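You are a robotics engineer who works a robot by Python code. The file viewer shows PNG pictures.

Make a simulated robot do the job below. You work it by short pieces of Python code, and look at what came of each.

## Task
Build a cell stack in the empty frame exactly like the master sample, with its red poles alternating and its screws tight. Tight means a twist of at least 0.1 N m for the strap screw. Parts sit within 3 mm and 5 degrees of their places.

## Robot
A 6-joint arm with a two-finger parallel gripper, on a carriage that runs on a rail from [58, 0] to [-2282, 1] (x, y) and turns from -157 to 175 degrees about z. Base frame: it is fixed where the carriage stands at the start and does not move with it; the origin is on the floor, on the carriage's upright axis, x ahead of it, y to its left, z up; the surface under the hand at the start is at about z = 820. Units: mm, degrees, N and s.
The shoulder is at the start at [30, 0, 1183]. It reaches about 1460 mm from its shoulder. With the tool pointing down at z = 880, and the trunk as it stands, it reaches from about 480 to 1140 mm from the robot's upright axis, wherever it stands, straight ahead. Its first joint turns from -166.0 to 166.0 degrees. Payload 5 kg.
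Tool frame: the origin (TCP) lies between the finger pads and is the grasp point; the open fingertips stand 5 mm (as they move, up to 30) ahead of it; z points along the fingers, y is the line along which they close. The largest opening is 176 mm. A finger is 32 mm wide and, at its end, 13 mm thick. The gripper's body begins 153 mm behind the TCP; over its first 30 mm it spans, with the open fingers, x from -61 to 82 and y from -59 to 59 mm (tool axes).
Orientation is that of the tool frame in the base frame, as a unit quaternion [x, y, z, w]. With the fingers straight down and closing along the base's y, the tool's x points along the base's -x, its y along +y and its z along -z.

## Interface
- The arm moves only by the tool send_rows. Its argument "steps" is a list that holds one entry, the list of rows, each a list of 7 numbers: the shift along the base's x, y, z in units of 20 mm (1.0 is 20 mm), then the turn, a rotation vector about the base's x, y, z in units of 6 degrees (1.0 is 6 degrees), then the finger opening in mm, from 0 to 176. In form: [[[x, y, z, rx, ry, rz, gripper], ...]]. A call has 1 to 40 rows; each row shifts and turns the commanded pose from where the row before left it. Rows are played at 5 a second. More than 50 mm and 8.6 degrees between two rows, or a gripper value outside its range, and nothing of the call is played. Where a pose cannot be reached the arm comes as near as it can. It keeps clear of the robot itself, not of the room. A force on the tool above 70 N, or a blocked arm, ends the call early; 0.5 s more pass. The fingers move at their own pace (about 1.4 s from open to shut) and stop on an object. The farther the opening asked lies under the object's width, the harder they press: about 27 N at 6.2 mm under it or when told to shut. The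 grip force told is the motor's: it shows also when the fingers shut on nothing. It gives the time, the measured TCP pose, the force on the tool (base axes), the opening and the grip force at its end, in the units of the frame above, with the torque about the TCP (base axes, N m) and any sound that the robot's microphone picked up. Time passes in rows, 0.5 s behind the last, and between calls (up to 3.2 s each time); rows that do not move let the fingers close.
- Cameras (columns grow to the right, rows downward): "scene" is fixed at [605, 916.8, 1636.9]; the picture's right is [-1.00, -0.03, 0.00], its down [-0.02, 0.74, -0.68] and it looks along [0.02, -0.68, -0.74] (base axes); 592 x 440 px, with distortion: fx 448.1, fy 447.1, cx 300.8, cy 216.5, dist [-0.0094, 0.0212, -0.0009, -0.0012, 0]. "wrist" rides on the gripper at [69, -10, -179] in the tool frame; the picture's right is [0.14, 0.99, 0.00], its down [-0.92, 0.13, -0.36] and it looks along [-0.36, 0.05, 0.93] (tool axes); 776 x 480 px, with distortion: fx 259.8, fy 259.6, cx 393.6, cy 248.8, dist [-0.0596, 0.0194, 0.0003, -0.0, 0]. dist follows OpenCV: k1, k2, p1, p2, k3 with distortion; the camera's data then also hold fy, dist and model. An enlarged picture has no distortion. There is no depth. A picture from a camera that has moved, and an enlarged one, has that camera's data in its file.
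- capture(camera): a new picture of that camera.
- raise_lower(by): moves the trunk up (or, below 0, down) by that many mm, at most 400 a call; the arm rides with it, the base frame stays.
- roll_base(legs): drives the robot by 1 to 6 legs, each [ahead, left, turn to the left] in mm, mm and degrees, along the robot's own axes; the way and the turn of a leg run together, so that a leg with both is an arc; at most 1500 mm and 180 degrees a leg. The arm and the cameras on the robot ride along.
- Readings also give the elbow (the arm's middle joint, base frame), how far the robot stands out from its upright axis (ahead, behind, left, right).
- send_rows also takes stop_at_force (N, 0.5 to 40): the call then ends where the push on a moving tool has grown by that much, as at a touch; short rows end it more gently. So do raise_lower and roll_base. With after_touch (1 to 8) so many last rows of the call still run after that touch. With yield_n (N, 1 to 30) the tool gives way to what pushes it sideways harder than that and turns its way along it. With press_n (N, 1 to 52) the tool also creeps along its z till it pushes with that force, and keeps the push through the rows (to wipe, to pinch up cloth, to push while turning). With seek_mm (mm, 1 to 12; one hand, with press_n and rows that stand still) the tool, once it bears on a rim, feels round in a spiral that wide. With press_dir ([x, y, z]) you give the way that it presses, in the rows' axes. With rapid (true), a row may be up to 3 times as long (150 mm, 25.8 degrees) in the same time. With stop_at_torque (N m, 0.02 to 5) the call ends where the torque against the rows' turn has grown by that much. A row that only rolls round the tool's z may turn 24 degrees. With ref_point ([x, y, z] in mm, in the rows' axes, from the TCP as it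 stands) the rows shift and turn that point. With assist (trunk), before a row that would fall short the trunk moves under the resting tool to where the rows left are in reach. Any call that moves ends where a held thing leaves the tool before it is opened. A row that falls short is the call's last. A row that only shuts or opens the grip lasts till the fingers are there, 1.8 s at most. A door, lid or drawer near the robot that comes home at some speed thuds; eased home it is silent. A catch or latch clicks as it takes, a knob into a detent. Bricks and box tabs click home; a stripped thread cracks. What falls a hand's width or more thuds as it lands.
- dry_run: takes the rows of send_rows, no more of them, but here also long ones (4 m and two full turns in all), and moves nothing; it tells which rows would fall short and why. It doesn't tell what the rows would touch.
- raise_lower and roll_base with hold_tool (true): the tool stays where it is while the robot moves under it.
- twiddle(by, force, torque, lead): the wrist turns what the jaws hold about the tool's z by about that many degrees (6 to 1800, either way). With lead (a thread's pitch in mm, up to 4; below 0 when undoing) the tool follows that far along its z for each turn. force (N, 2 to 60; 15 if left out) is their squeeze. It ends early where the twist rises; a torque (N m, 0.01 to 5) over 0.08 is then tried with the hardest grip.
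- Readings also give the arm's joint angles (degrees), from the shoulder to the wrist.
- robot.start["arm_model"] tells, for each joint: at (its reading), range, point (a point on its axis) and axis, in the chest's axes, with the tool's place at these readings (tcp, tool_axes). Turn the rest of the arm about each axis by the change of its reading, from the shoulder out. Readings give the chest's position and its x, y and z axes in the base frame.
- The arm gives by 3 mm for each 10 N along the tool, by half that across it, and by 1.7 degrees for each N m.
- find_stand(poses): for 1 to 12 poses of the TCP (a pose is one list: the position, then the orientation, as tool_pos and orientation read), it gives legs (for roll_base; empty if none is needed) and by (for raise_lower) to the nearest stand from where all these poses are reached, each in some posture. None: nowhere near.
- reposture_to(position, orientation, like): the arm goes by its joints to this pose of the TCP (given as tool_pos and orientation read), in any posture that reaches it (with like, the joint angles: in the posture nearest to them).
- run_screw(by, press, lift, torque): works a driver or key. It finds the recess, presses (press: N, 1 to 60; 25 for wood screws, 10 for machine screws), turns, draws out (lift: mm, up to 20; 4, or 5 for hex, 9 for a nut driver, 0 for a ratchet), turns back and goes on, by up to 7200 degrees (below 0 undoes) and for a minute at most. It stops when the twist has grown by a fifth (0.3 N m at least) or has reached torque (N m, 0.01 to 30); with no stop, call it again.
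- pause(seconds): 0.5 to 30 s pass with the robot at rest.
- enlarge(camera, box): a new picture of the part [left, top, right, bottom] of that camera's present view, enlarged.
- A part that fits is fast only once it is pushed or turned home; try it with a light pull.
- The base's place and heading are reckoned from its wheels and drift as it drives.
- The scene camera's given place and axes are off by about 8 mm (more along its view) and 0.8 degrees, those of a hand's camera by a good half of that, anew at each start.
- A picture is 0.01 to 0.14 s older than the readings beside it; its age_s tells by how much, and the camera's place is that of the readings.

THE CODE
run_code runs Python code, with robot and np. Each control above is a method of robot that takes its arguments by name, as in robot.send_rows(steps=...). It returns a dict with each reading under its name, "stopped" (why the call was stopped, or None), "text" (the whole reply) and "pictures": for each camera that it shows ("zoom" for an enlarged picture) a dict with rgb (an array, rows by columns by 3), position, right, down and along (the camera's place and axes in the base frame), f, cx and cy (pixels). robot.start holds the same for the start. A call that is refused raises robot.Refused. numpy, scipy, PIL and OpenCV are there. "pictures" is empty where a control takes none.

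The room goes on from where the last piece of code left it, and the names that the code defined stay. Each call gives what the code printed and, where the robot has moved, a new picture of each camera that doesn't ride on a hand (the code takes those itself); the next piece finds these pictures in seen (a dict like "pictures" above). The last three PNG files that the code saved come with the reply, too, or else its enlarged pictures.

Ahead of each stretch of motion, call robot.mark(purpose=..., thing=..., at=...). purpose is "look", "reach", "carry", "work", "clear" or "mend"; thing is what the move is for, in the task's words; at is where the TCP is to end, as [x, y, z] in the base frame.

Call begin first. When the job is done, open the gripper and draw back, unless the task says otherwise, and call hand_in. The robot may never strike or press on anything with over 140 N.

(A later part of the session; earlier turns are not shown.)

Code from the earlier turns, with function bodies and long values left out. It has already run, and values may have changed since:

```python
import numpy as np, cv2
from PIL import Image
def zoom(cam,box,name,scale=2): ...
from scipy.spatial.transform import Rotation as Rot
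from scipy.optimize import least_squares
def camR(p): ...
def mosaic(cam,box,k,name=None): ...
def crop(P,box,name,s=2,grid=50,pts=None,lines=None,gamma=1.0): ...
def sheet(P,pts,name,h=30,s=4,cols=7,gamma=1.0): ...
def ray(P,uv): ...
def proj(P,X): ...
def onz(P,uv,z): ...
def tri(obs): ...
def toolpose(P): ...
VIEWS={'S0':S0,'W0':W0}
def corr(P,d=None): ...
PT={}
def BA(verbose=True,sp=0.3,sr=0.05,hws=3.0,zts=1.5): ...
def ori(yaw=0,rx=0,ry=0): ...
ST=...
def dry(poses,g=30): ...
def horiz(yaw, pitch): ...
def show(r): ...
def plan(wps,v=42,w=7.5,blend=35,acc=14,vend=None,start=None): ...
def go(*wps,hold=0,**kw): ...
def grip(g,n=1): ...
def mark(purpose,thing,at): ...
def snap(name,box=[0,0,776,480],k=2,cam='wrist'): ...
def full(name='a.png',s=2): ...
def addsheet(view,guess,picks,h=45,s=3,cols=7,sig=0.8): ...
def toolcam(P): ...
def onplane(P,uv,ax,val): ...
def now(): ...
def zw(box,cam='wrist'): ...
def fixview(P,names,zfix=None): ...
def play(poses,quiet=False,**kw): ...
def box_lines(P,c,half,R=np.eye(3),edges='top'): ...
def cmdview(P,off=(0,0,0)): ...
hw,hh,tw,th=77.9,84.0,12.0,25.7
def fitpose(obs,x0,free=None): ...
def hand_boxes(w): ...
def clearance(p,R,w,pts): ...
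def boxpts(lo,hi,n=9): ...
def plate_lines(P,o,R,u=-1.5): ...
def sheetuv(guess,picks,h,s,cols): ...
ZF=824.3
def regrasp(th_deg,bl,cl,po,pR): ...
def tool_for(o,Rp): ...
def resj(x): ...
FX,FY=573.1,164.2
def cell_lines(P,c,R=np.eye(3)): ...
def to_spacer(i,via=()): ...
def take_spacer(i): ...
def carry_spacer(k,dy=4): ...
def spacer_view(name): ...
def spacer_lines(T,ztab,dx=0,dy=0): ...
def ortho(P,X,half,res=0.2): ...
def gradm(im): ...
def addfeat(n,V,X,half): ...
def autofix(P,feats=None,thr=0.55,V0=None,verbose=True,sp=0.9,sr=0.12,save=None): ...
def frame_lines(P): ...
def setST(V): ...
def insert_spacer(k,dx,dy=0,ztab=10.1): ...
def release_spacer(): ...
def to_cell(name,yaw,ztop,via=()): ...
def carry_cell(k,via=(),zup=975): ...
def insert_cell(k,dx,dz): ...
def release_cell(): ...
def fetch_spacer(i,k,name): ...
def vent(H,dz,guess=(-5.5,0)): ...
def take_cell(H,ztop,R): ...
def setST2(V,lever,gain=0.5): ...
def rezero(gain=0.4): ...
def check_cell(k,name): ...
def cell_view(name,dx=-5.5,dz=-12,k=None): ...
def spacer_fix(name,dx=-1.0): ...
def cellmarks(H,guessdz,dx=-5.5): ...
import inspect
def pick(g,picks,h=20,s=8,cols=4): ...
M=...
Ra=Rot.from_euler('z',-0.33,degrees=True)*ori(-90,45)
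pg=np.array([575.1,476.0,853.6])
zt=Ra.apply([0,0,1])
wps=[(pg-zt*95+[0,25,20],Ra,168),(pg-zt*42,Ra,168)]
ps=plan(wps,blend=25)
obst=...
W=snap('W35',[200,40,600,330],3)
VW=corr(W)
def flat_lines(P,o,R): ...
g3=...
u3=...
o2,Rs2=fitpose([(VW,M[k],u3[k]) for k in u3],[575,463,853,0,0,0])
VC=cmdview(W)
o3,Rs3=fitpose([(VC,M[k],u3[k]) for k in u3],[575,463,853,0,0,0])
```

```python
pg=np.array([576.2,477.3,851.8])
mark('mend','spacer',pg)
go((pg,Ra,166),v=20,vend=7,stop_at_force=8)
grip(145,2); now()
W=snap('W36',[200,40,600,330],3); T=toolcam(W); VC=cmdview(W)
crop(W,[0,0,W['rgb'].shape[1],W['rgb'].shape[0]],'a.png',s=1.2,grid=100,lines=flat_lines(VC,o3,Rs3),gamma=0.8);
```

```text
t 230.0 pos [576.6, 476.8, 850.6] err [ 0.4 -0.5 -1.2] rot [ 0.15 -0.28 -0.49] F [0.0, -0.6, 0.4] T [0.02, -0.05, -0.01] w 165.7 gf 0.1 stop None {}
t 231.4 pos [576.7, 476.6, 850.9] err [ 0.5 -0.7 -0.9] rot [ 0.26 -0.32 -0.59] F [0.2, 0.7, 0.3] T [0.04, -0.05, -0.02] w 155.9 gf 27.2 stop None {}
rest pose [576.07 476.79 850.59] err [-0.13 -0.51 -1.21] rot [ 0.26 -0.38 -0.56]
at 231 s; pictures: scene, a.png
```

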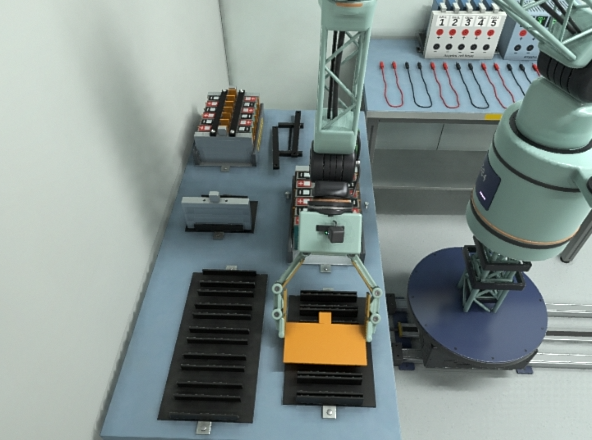

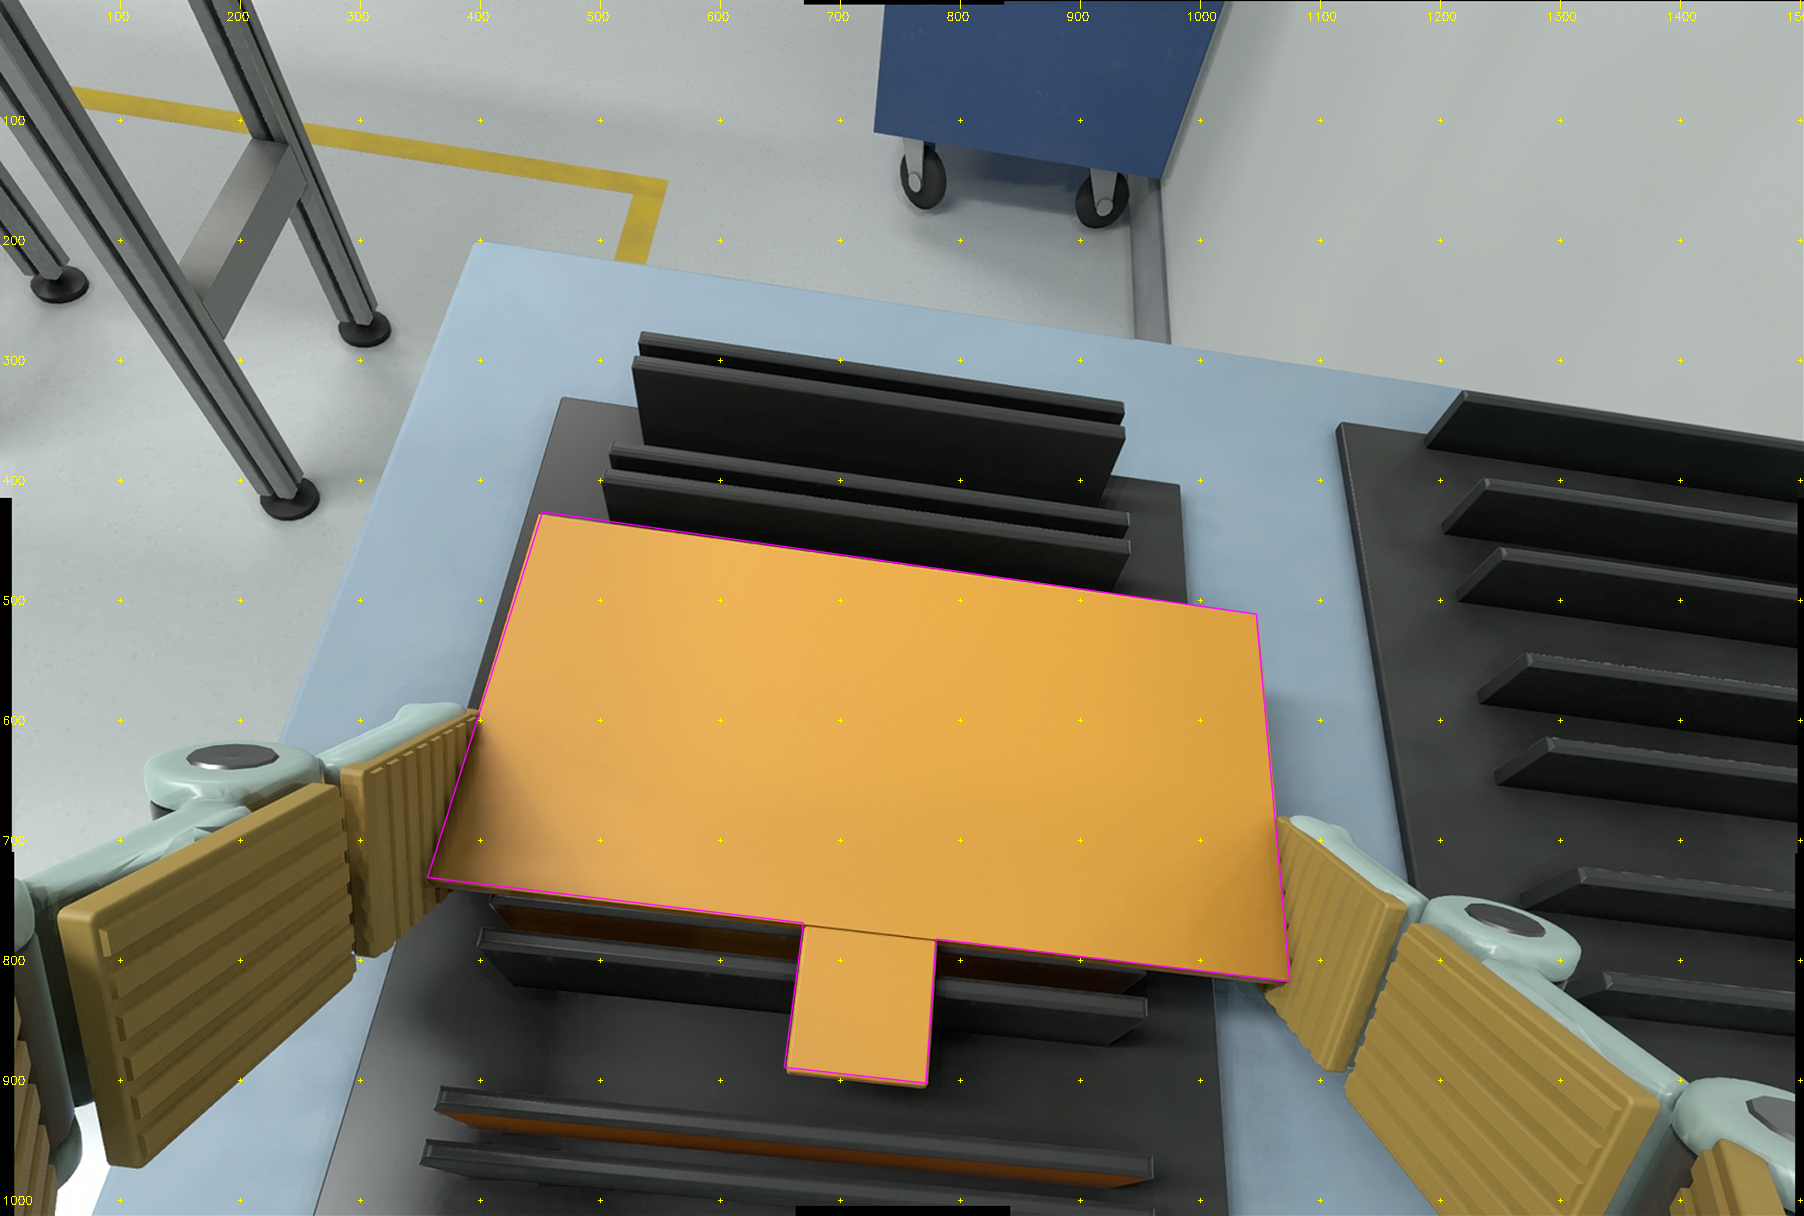

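```python
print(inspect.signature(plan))
Rin=ST['R'].inv()*Rs3; oin=ST['R'].inv().apply(o3-ST['p'])   # spacer in the tool frame
def tool_for(bottom,rx):
    Rsp=Rot.from_euler('x',rx,degrees=True); Rt=Rsp*Rin.inv(); o=np.array(bottom,float)-Rsp.apply([0,84,-1.5]); return o-Rt.apply(oin),Rt
ph,Rh=tool_for((FX,264,879),-90); print(ph)
wps=[(ST['p']+[0,0,40],),((575,420,960),Rot.from_euler('x',-45,degrees=True)*ST['R']),(ph+[0,22,14],Rh),(ph,Rh)]
ps=plan(wps,v=26,w=7,acc=6,blend=20)
lo=[ (p+R.apply(oin+Rin.apply([0,84,-1.5]))).round(0).tolist() for p,R,g in ps]; print(lo)
obst=np.vstack([boxpts((486,36,820),(660,292,869),15),boxpts((495,50,869),(651,254,937),15),boxpts((755,170,820),(911,195,937)),boxpts((500,375,820),(640,612,850),15)])
print(len(ps),np.min([clearance(p,R,156,obst) for p,R,g in ps[4:]],0))
mark('carry','spacer',tool_for((FX,258.7,ZF),-87)[0])
play(ps+[ps[-1]]*2); now()
W=snap('W37',[200,40,600,330],3); T=toolcam(W); VW=corr(W)
crop(W,[0,0,W['rgb'].shape[1],W['rgb'].shape[0]],'a.png',s=1.2,grid=100,lines=flat_lines(T,oin,Rin)+frame_lines(VW),gamma=0.8);
```

```text
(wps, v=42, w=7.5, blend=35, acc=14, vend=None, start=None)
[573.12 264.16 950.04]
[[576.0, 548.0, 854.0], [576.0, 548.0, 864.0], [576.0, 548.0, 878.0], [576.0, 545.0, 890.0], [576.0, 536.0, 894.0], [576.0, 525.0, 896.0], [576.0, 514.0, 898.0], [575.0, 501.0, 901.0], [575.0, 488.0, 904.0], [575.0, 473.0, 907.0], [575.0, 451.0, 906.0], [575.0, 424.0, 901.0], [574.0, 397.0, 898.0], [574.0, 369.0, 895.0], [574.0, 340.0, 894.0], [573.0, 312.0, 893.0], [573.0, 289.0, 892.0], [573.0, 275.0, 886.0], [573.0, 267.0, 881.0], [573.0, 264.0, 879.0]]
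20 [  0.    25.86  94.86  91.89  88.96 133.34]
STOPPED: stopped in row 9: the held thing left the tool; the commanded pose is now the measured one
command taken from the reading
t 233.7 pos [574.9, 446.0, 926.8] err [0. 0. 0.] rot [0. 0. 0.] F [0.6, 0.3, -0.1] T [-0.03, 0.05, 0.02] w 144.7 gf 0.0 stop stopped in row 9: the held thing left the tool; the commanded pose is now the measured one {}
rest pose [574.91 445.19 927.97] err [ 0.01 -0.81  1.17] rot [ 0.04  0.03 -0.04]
at 234 s; pictures: scene, a.png
```

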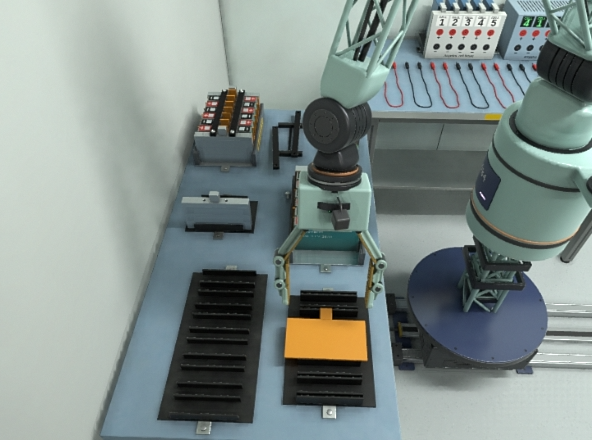

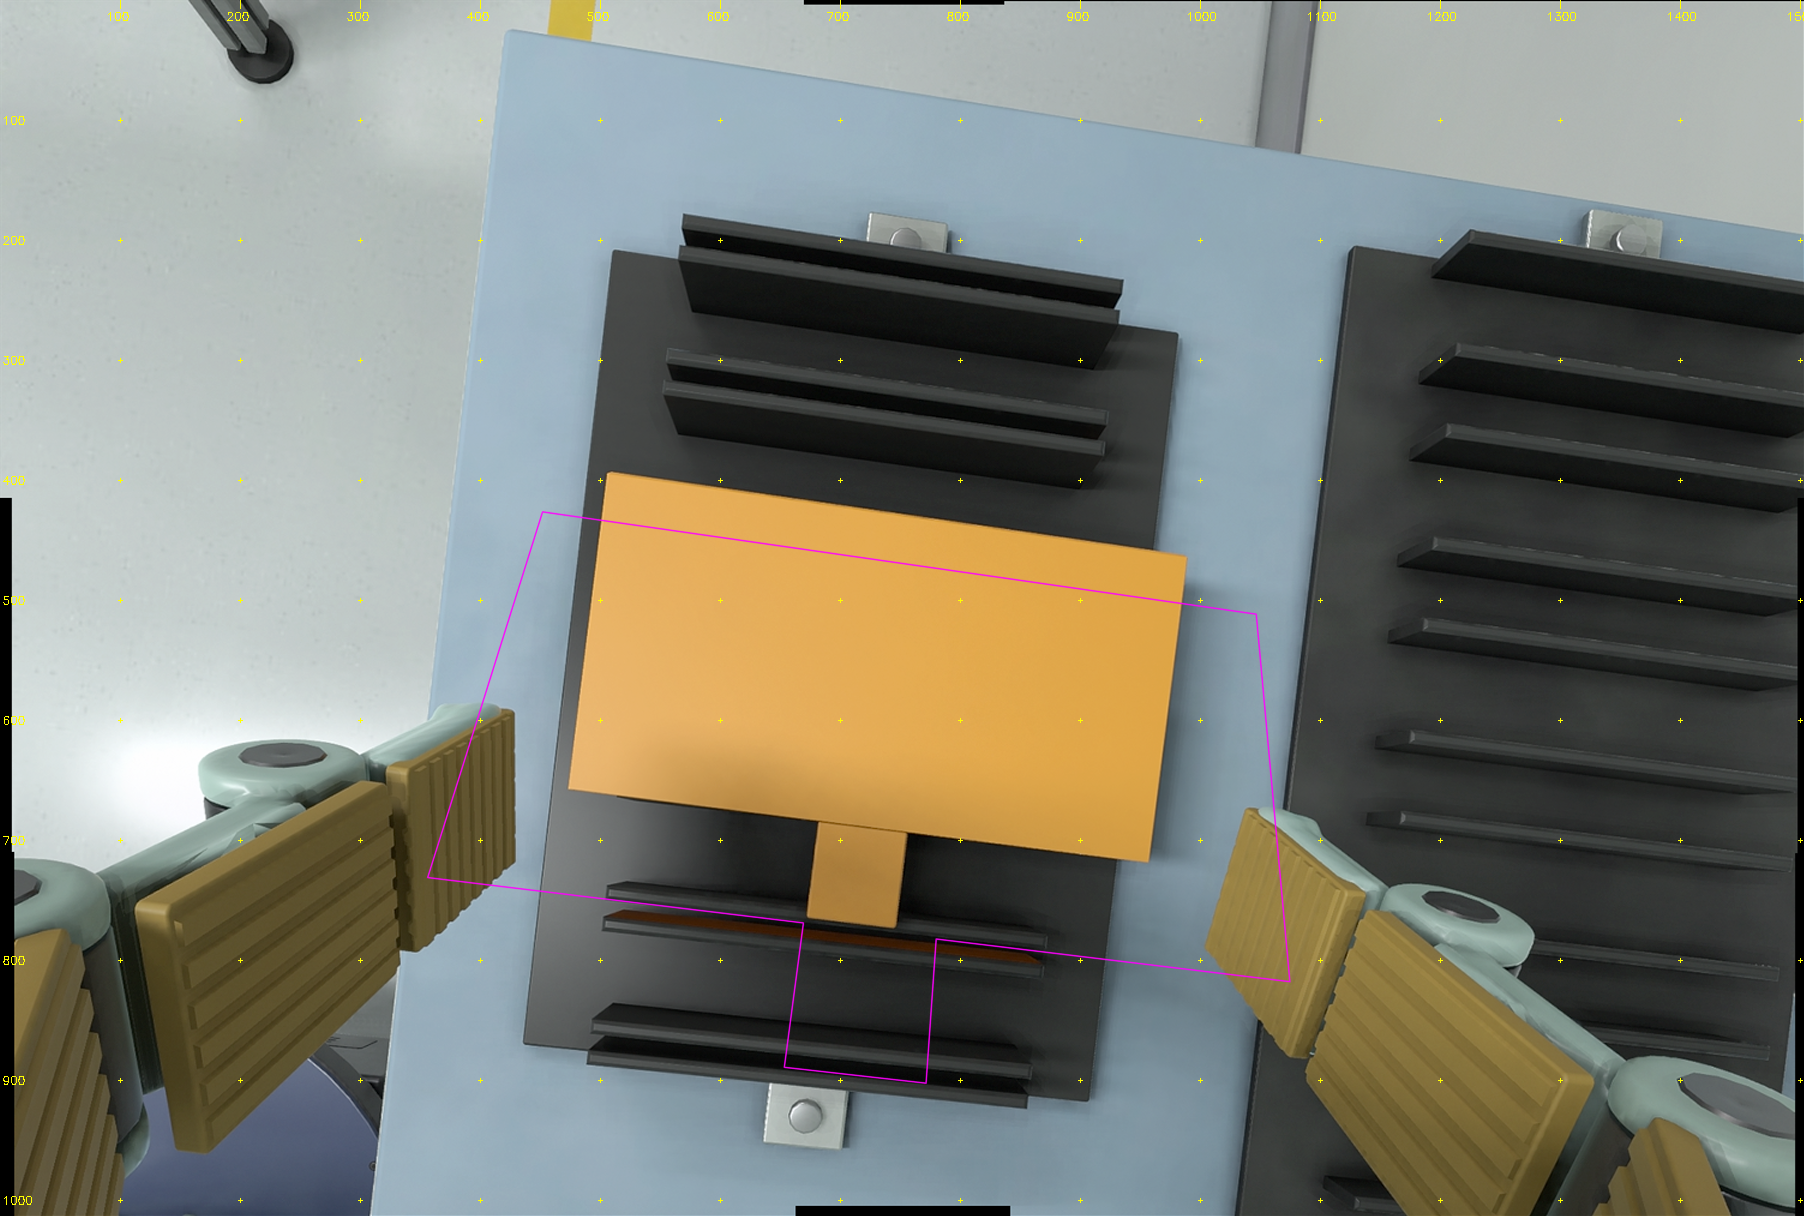

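```python
g3={k:(a/1.2,b/1.2) for k,(a,b) in {'A':(568,788),'B':(607,472),'C':(1186,557),'D':(1148,861),'t1':(807,917),'t2':(895,927),'r1':(819,822),'r2':(907,832)}.items()}
sheet(W,g3,'a.png',h=20,s=8,cols=4,gamma=0.8)
W36=VIEWS['W36']; T36=toolcam(W36)
def padl(T,w,tip,back=-20):
    L=[]
    for s in(-1,1):
        U=proj(T,[(16,s*w/2,tip),(-16,s*w/2,tip),(-16,s*w/2,back),(16,s*w/2,back)]); L+=[(U[i],U[(i+1)%4]) for i in range(4)]
    return L
a=crop(W36,[250,540,470,820],None,s=4,grid=0,lines=padl(T36,156,14.5),gamma=0.8); b=crop(W36,[1020,630,1240,910],None,s=4,grid=0,lines=padl(T36,156,14.5),gamma=0.8)
Image.fromarray(np.hstack([a,b])).save('b.png')
```

```text
at 234 s; pictures: a.png, b.png
```

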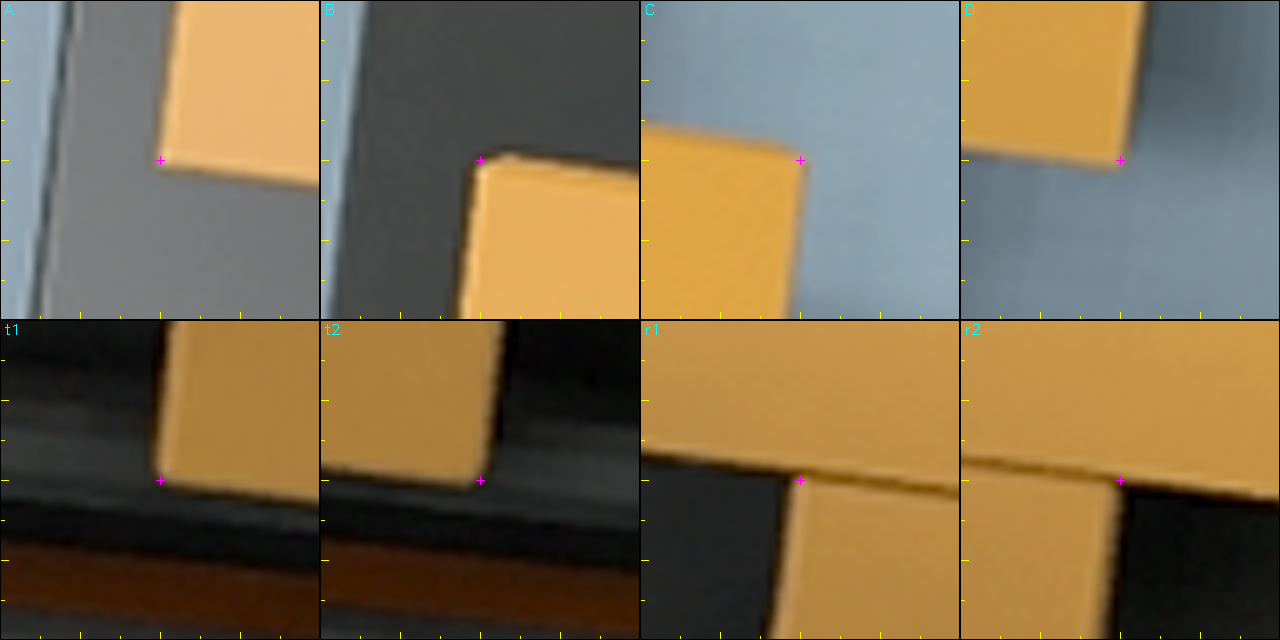

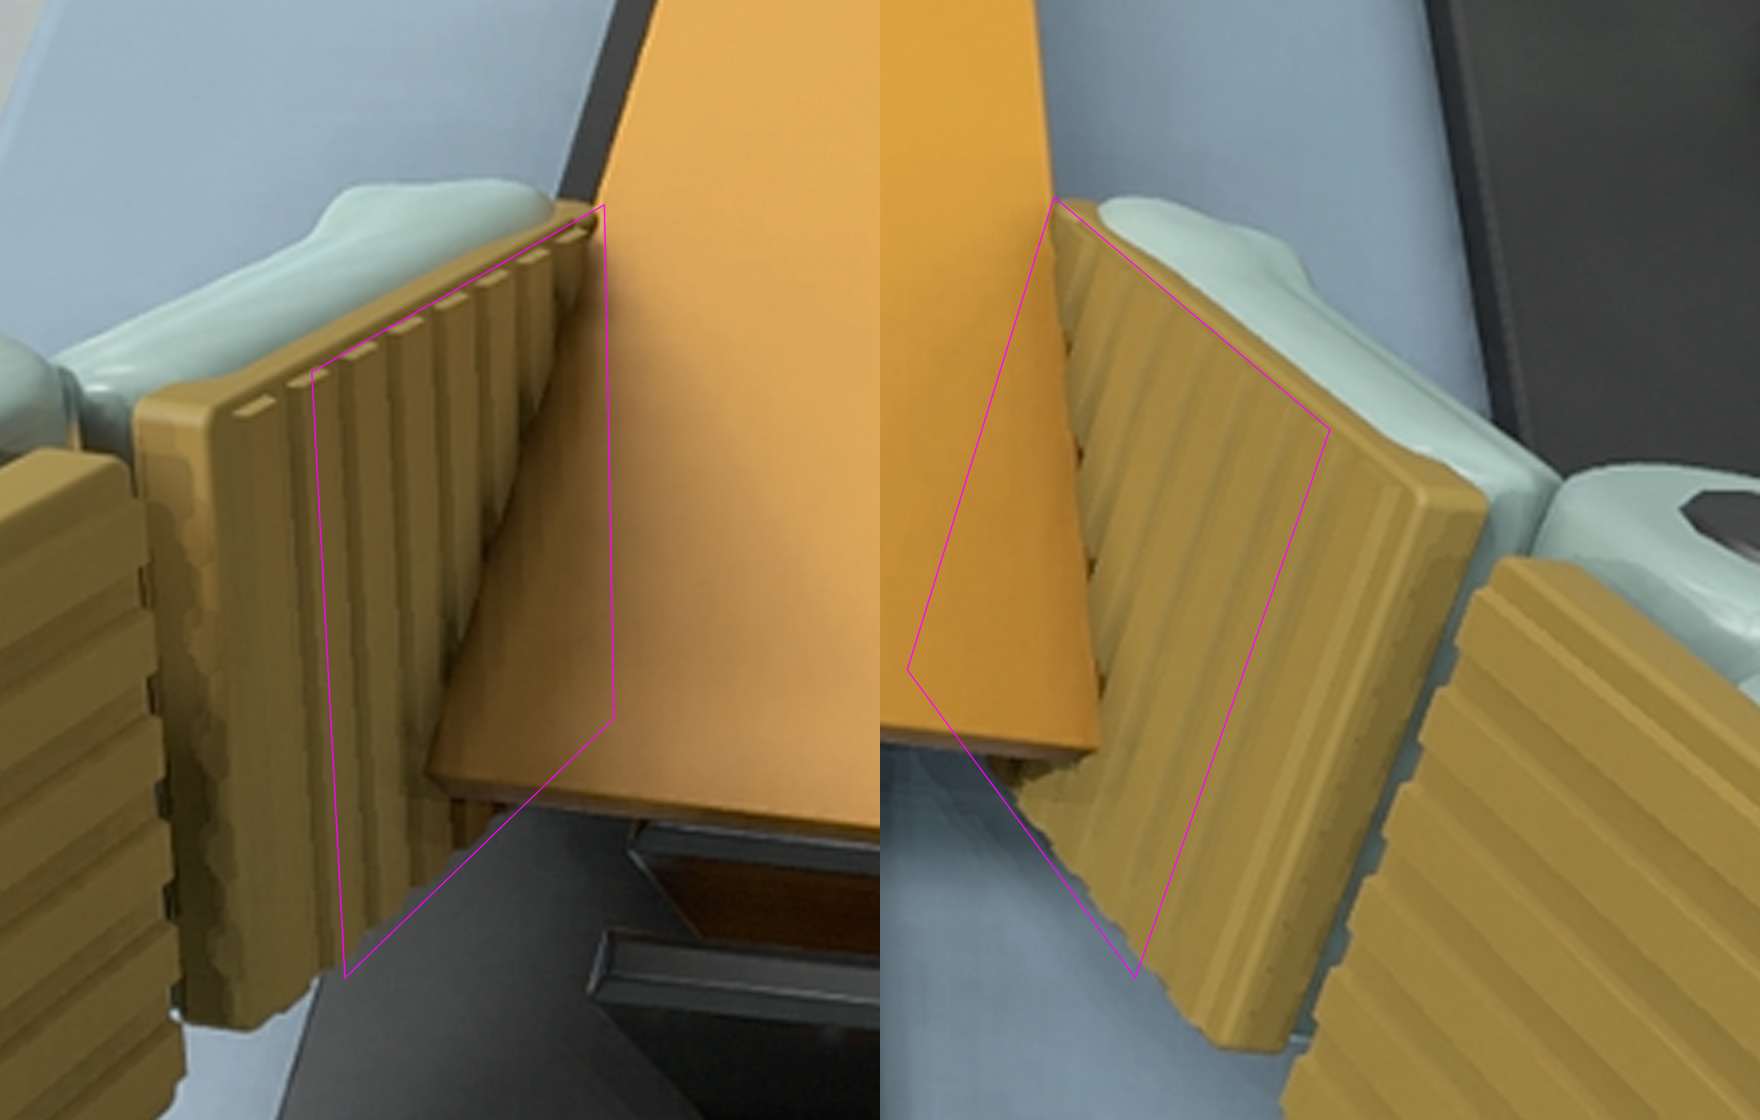

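```python
u3=pick(g3,{'A':(159,164),'B':(477,162),'C':(807,162),'D':(1123,170),'t1':(155,482),'t2':(483,488),'r1':(792,472),'r2':(1121,481)})
Rn,tn=toolpose(W); ST['p']=(tn+ST['p'])/2
VC=cmdview(W)
o3,Rs3=fitpose([(VC,M[k],u3[k]) for k in u3],[575,455,853,0,0,0]); print('in command terms',o3,Rs3.as_rotvec(degrees=True))
yw=Rs3.as_rotvec(degrees=True)[2]
Ra=Rot.from_euler('z',yw,degrees=True)*ori(-90,45)
cross=o3+[0,30,-1.5]              # where the plate's edge crosses the pad's tip edge
pg=cross-Ra.apply([8,0,14.5]); print(pg)
assert abs(o3[2]-852.5)<3 and abs(yw)<3
```

```text
res [-0.3  0.6  1.3 -0.6 -0.8 -1.2 -0.2  0.5 -0.3 -0.  -0.  -0.   0.1  0.3  0.2  0.3]
in command terms [574.1  453.98 852.46] [-0.72  0.1  -0.48]
[573.97 468.07 855.55]
at 234 s; pictures: none, as the robot has not moved
```

```python
zt=Ra.apply([0,0,1])
mark('mend','spacer',pg)
go((pg-zt*30+[0,0,12],Ra,168),(pg,Ra,167),v=24,vend=7,blend=15)
grip(140,2); now()
Rin=ST['R'].inv()*Rs3; oin=ST['R'].inv().apply(o3-ST['p'])
W=snap('W38',[200,40,600,330],3); T=toolcam(W)
a=crop(W,[200,300,1300,1000],None,s=0.85,grid=0,lines=flat_lines(T,oin,Rin),gamma=0.8)
mark('carry','spacer',tool_for((FX,258.7,ZF),-87)[0])
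r=go((ST['p']+[0,0,45],),v=16,acc=5,hold=1)
W=snap('W39',[200,40,600,330],3); T=toolcam(W)
b=crop(W,[200,300,1300,1000],None,s=0.85,grid=0,lines=flat_lines(T,oin,Rin),gamma=0.8)
Image.fromarray(np.hstack([a,b])).save('a.png')
```

```text
t 235.6 pos [573.8, 467.4, 855.5] err [-0.17 -0.67 -0.05] rot [ 0.15  0.02 -0.21] F [-0.1, -0.3, 0.5] T [-0.03, 0.01, -0.01] w 167.5 gf 0.1 stop None {}
t 236.4 pos [573.7, 467.1, 856.0] err [-0.27 -0.97  0.45] rot [ 0.23 -0.2  -0.31] F [-0.2, 0.1, 0.9] T [-0.06, -0.04, 0.0] w 156.0 gf 26.3 stop None {}
rest pose [573.19 465.9  855.81] err [-0.78 -2.16  0.25] rot [ 0.15 -0.18 -0.22]
t 237.9 pos [574.0, 465.6, 900.6] err [ 0.03 -2.47  0.05] rot [ 0.08 -0.05 -0.25] F [-0.1, -0.3, 0.2] T [-0.01, 0.0, -0.05] w 156.0 gf 26.7 stop None {}
at 238 s; pictures: scene, a.png
```

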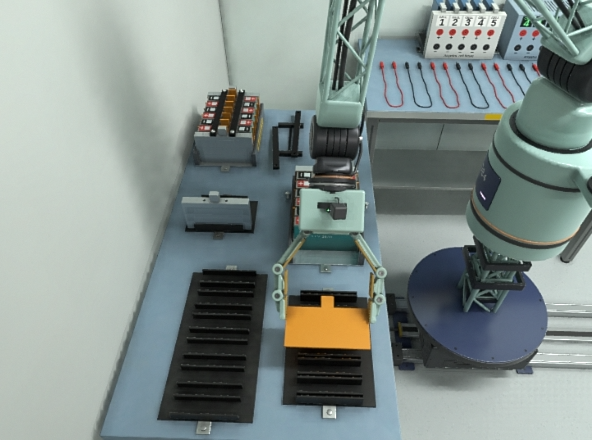

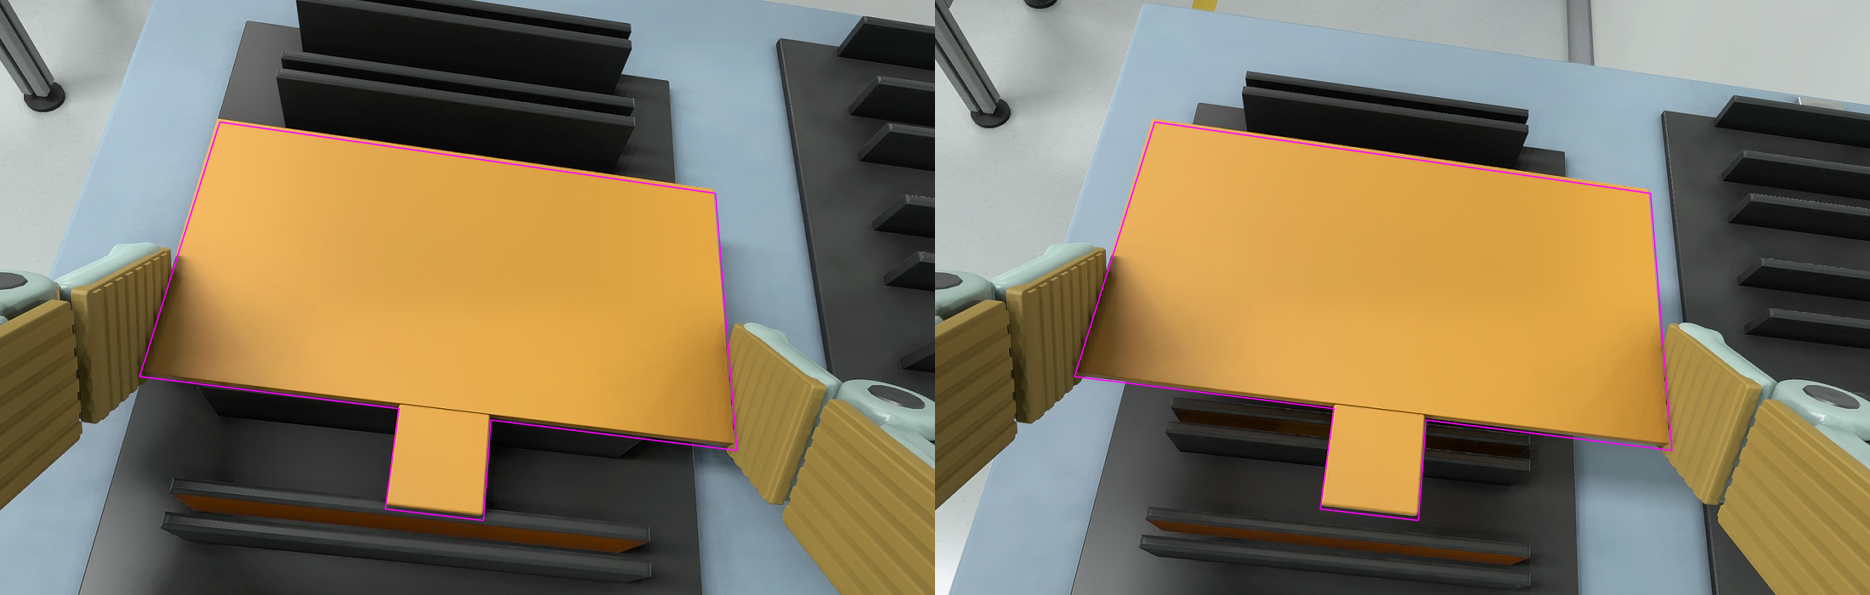

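```python
g3={k:tuple(proj(T,oin+Rin.apply(M[k]))) for k in ['A','B','C','D','t1','t2','r1','r2']}
sheet(W,g3,'a.png',h=20,s=8,cols=4,gamma=0.8)
```

```text
at 238 s; pictures: a.png
```

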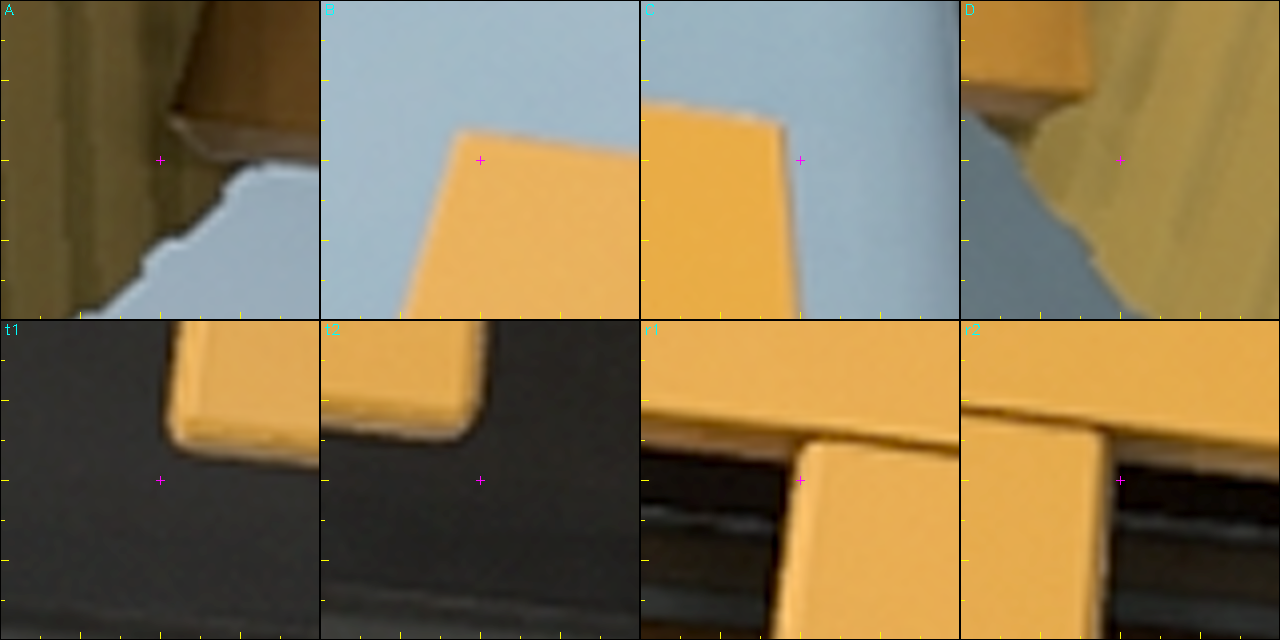

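```python
u3=pick(g3,{'A':(170,110),'B':(456,128),'C':(783,123),'D':(1094,96),'t1':(168,425),'t2':(479,416),'r1':(802,433),'r2':(1108,426)})
oin2,Rin2=fitpose([(T,M[k],u3[k]) for k in u3],np.r_[oin,Rin.as_rotvec()]); print(oin2-oin,(Rin2*Rin.inv()).as_rotvec(degrees=True))
oin,Rin=oin2,Rin2
ph,Rh=tool_for((FX,264,879),-90); print(ph)
wps=[((574,420,950),Rot.from_euler('x',-45,degrees=True)*ST['R']),(ph+[0,22,12],Rh),(ph,Rh)]
ps=plan(wps,v=22,w=6,acc=5,blend=20)
lo=np.array([p+R.apply(oin+Rin.apply([0,84,-1.5])) for p,R,g in ps]); print(lo.round(0).tolist())
assert lo[:,2].min()>876
mark('carry','spacer',tool_for((FX,258.7,ZF),-87)[0])
play(ps+[ps[-1]]*2); now()
W=snap('W40',[200,40,600,330],3); T=toolcam(W); VW=corr(W)
crop(W,[0,0,W['rgb'].shape[1],W['rgb'].shape[0]],'a.png',s=1.2,grid=100,lines=flat_lines(T,oin,Rin)+frame_lines(VW),gamma=0.8);
```

```text
res [-0.5  1.   1.6 -0.6 -1.2 -0.7  0.2  0.3 -0.4 -0.3 -0.   0.3 -0.3 -0.4  0.8  0.1]
[ 0.85 -0.21  1.39] [ 0.35  0.2  -0.02]
[573.1  269.09 950.53]
[[574.0, 539.0, 895.0], [574.0, 536.0, 894.0], [574.0, 532.0, 894.0], [574.0, 525.0, 893.0], [574.0, 517.0, 893.0], [574.0, 508.0, 893.0], [574.0, 498.0, 893.0], [574.0, 488.0, 893.0], [574.0, 477.0, 894.0], [574.0, 463.0, 894.0], [574.0, 443.0, 893.0], [574.0, 420.0, 890.0], [574.0, 397.0, 889.0], [574.0, 374.0, 888.0], [573.0, 350.0, 888.0], [573.0, 327.0, 888.0], [573.0, 303.0, 890.0], [573.0, 285.0, 889.0], [573.0, 273.0, 884.0], [573.0, 267.0, 880.0], [573.0, 264.0, 879.0]]
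t 242.9 pos [573.1, 268.3, 950.8] err [-0.   -0.79  0.27] rot [ 0.1   0.   -0.13] F [0.1, -0.6, -0.6] T [-0.01, 0.03, -0.01] w 156.0 gf 26.8 stop None {}
rest pose [571.17 268.14 952.59] err [-1.94 -0.95  2.06] rot [ 0.24  0.02 -0.09]
at 243 s; pictures: scene, a.png
```

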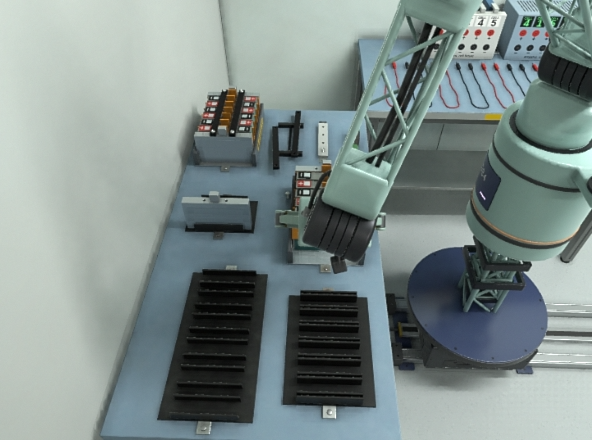

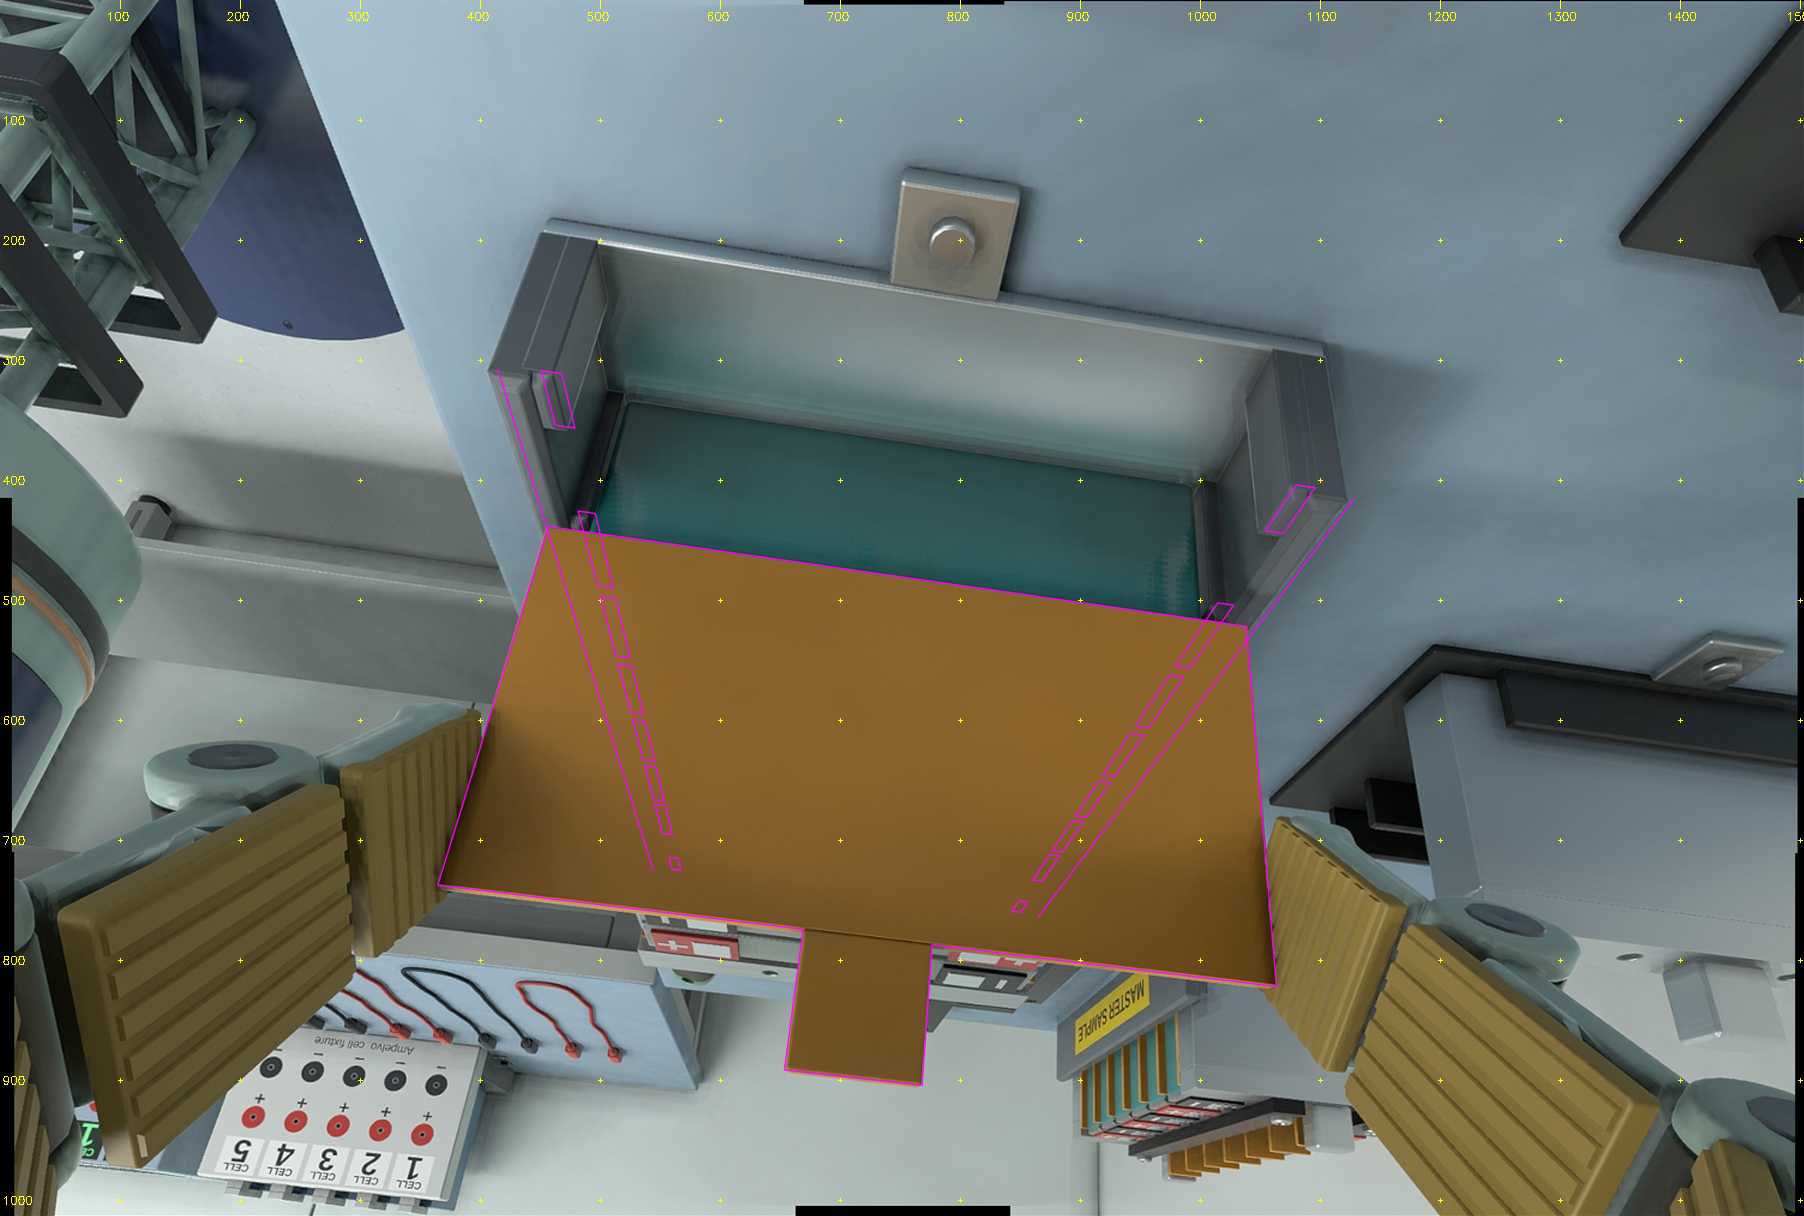

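```python
PT['L6a']=np.array([498.1,253.75,824.3])
names=['fb1','Lend','Rend','L7','R7','L6a','R6a','Tp']
g4={k:tuple(proj(VW,PT[k])) for k in names}
sheet(W,g4,'a.png',h=30,s=7,cols=4,gamma=0.6)
```

```text
at 243 s; pictures: a.png
```

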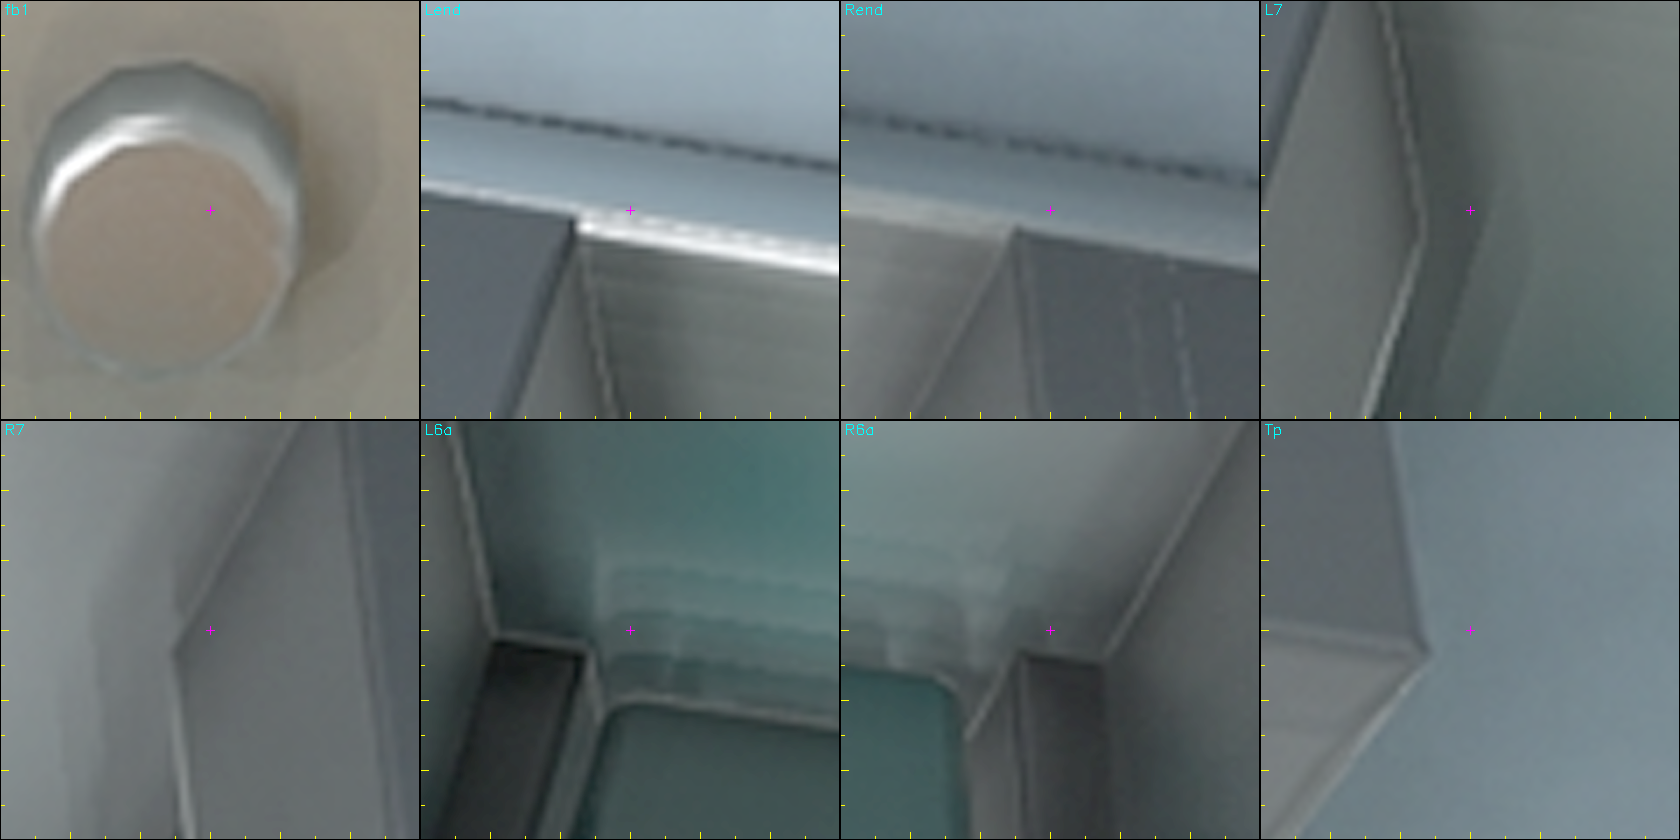

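```python
u4=pick(g4,{'fb1':(160,255),'Lend':(581,217),'Rend':(1013,226),'L7':(1426,232),'R7':(171,652),'L6a':(588,652),'R6a':(1016,651),'Tp':(1433,652)},h=30,s=7)
def fixpts(P,u,sp=1.5,sr=0.12,verbose=True,pts=None):
    pts=pts or PT; Q=corr(P); R0,t0=toolpose(P)
    def mk(e):
        dR=Rot.from_rotvec(np.radians(e[3:])).as_matrix(); V=dict(Q); V['position']=t0+dR@(Q['position']-t0)+e[:3]
        for k in('right','down','along'): V[k]=dR@Q[k]
        return V
    s=least_squares(lambda e:np.r_[np.ravel([proj(mk(e),pts[n])-uv for n,uv in u.items()])/0.7,e[:3]/sp,e[3:]/sr],np.zeros(6),loss='soft_l1',f_scale=2)
    V=mk(s.x); V['tool']=t0+s.x[:3]; V['toolR']=Rot.from_rotvec(np.radians(s.x[3:])).as_matrix()@R0
    if verbose: print('res',np.round(s.fun*0.7,1)[:-6]); print('true',V['tool'],'err',V['tool']-ST['p'],'rot',(Rot.from_matrix(V['toolR'])*ST['R'].inv()).as_rotvec(degrees=True))
    return V
V=fixpts(W,u4)
c6=pick(g4,{'L6a':(760,713),'R6a':(880,665)},h=30,s=7)
for k,uv in c6.items(): print(onz(V,uv,ZF+0.3))
Rt=Rot.from_matrix(V['toolR']); print('spacer bottom',V['tool']+Rt.apply(oin+Rin.apply([0,84,-1.5])),(Rt*Rin*Rot.from_euler('x',90,degrees=True)).as_rotvec(degrees=True))
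```

```text
res [ 0.6 -3.4  0.   2.  -0.2  0.7 -0.3 -0.2  0.3 -0.2  0.1 -0.3  0.  -0.2 -0.4  0.3]
true [572.65 268.25 951.28] err [-0.45 -0.84  0.75] rot [ 0.28  0.   -0.09]
[505.34 252.07 824.6 ]
[642.35 252.04 824.6 ]
spacer bottom [572.64 263.51 879.73] [ 0.28  0.   -0.09]
at 243 s; pictures: none, as the robot has not moved
```

```python
setST2(V,oin+Rin.apply([0,84,-1.5]))
pf,Rf=tool_for((FX,258.8,ZF-0.3),-87)
print('pad corner',pf+Rf.apply([17,0,14.5]),pf+Rf.apply([-17,0,14.5]))
mark('carry','spacer',pf)
r=go(tool_for((FX,261.5,866),-89),tool_for((FX,259.3,ZF+8),-87.3),(pf,Rf),v=8,vend=3,blend=3,stop_at_force=4,hold=1); now()
W=snap('W41',[200,40,600,330],3); T=toolcam(W); VW=corr(W)
crop(W,[250,250,1250,950],'a.png',s=1.7,grid=100,lines=flat_lines(T,oin,Rin),gamma=0.7);
```

```text
pad corner [573.19 263.27 873.57] [573.22 237.8  896.09]
STOPPED: stopped in row 10: the force on the tool changed by as much as was asked; the commanded pose now lies on the row's line, as far along as the tool got
t 246.2 pos [573.8, 260.1, 895.8] err [ 0.7  -0.05  0.01] rot [ 0.26  0.04 -0.05] F [0.7, -0.3, 0.3] T [-0.04, 0.03, 0.02] w 156.0 gf 27.2 stop stopped in row 10: the force on the tool changed by as much as was asked; the commanded pose now lies on the row's line, as far along as the tool got {}
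rest pose [573.2  260.09 896.95] err [ 0.1  -0.06  1.16] rot [0.25 0.03 0.09]
at 246 s; pictures: scene, a.png
```

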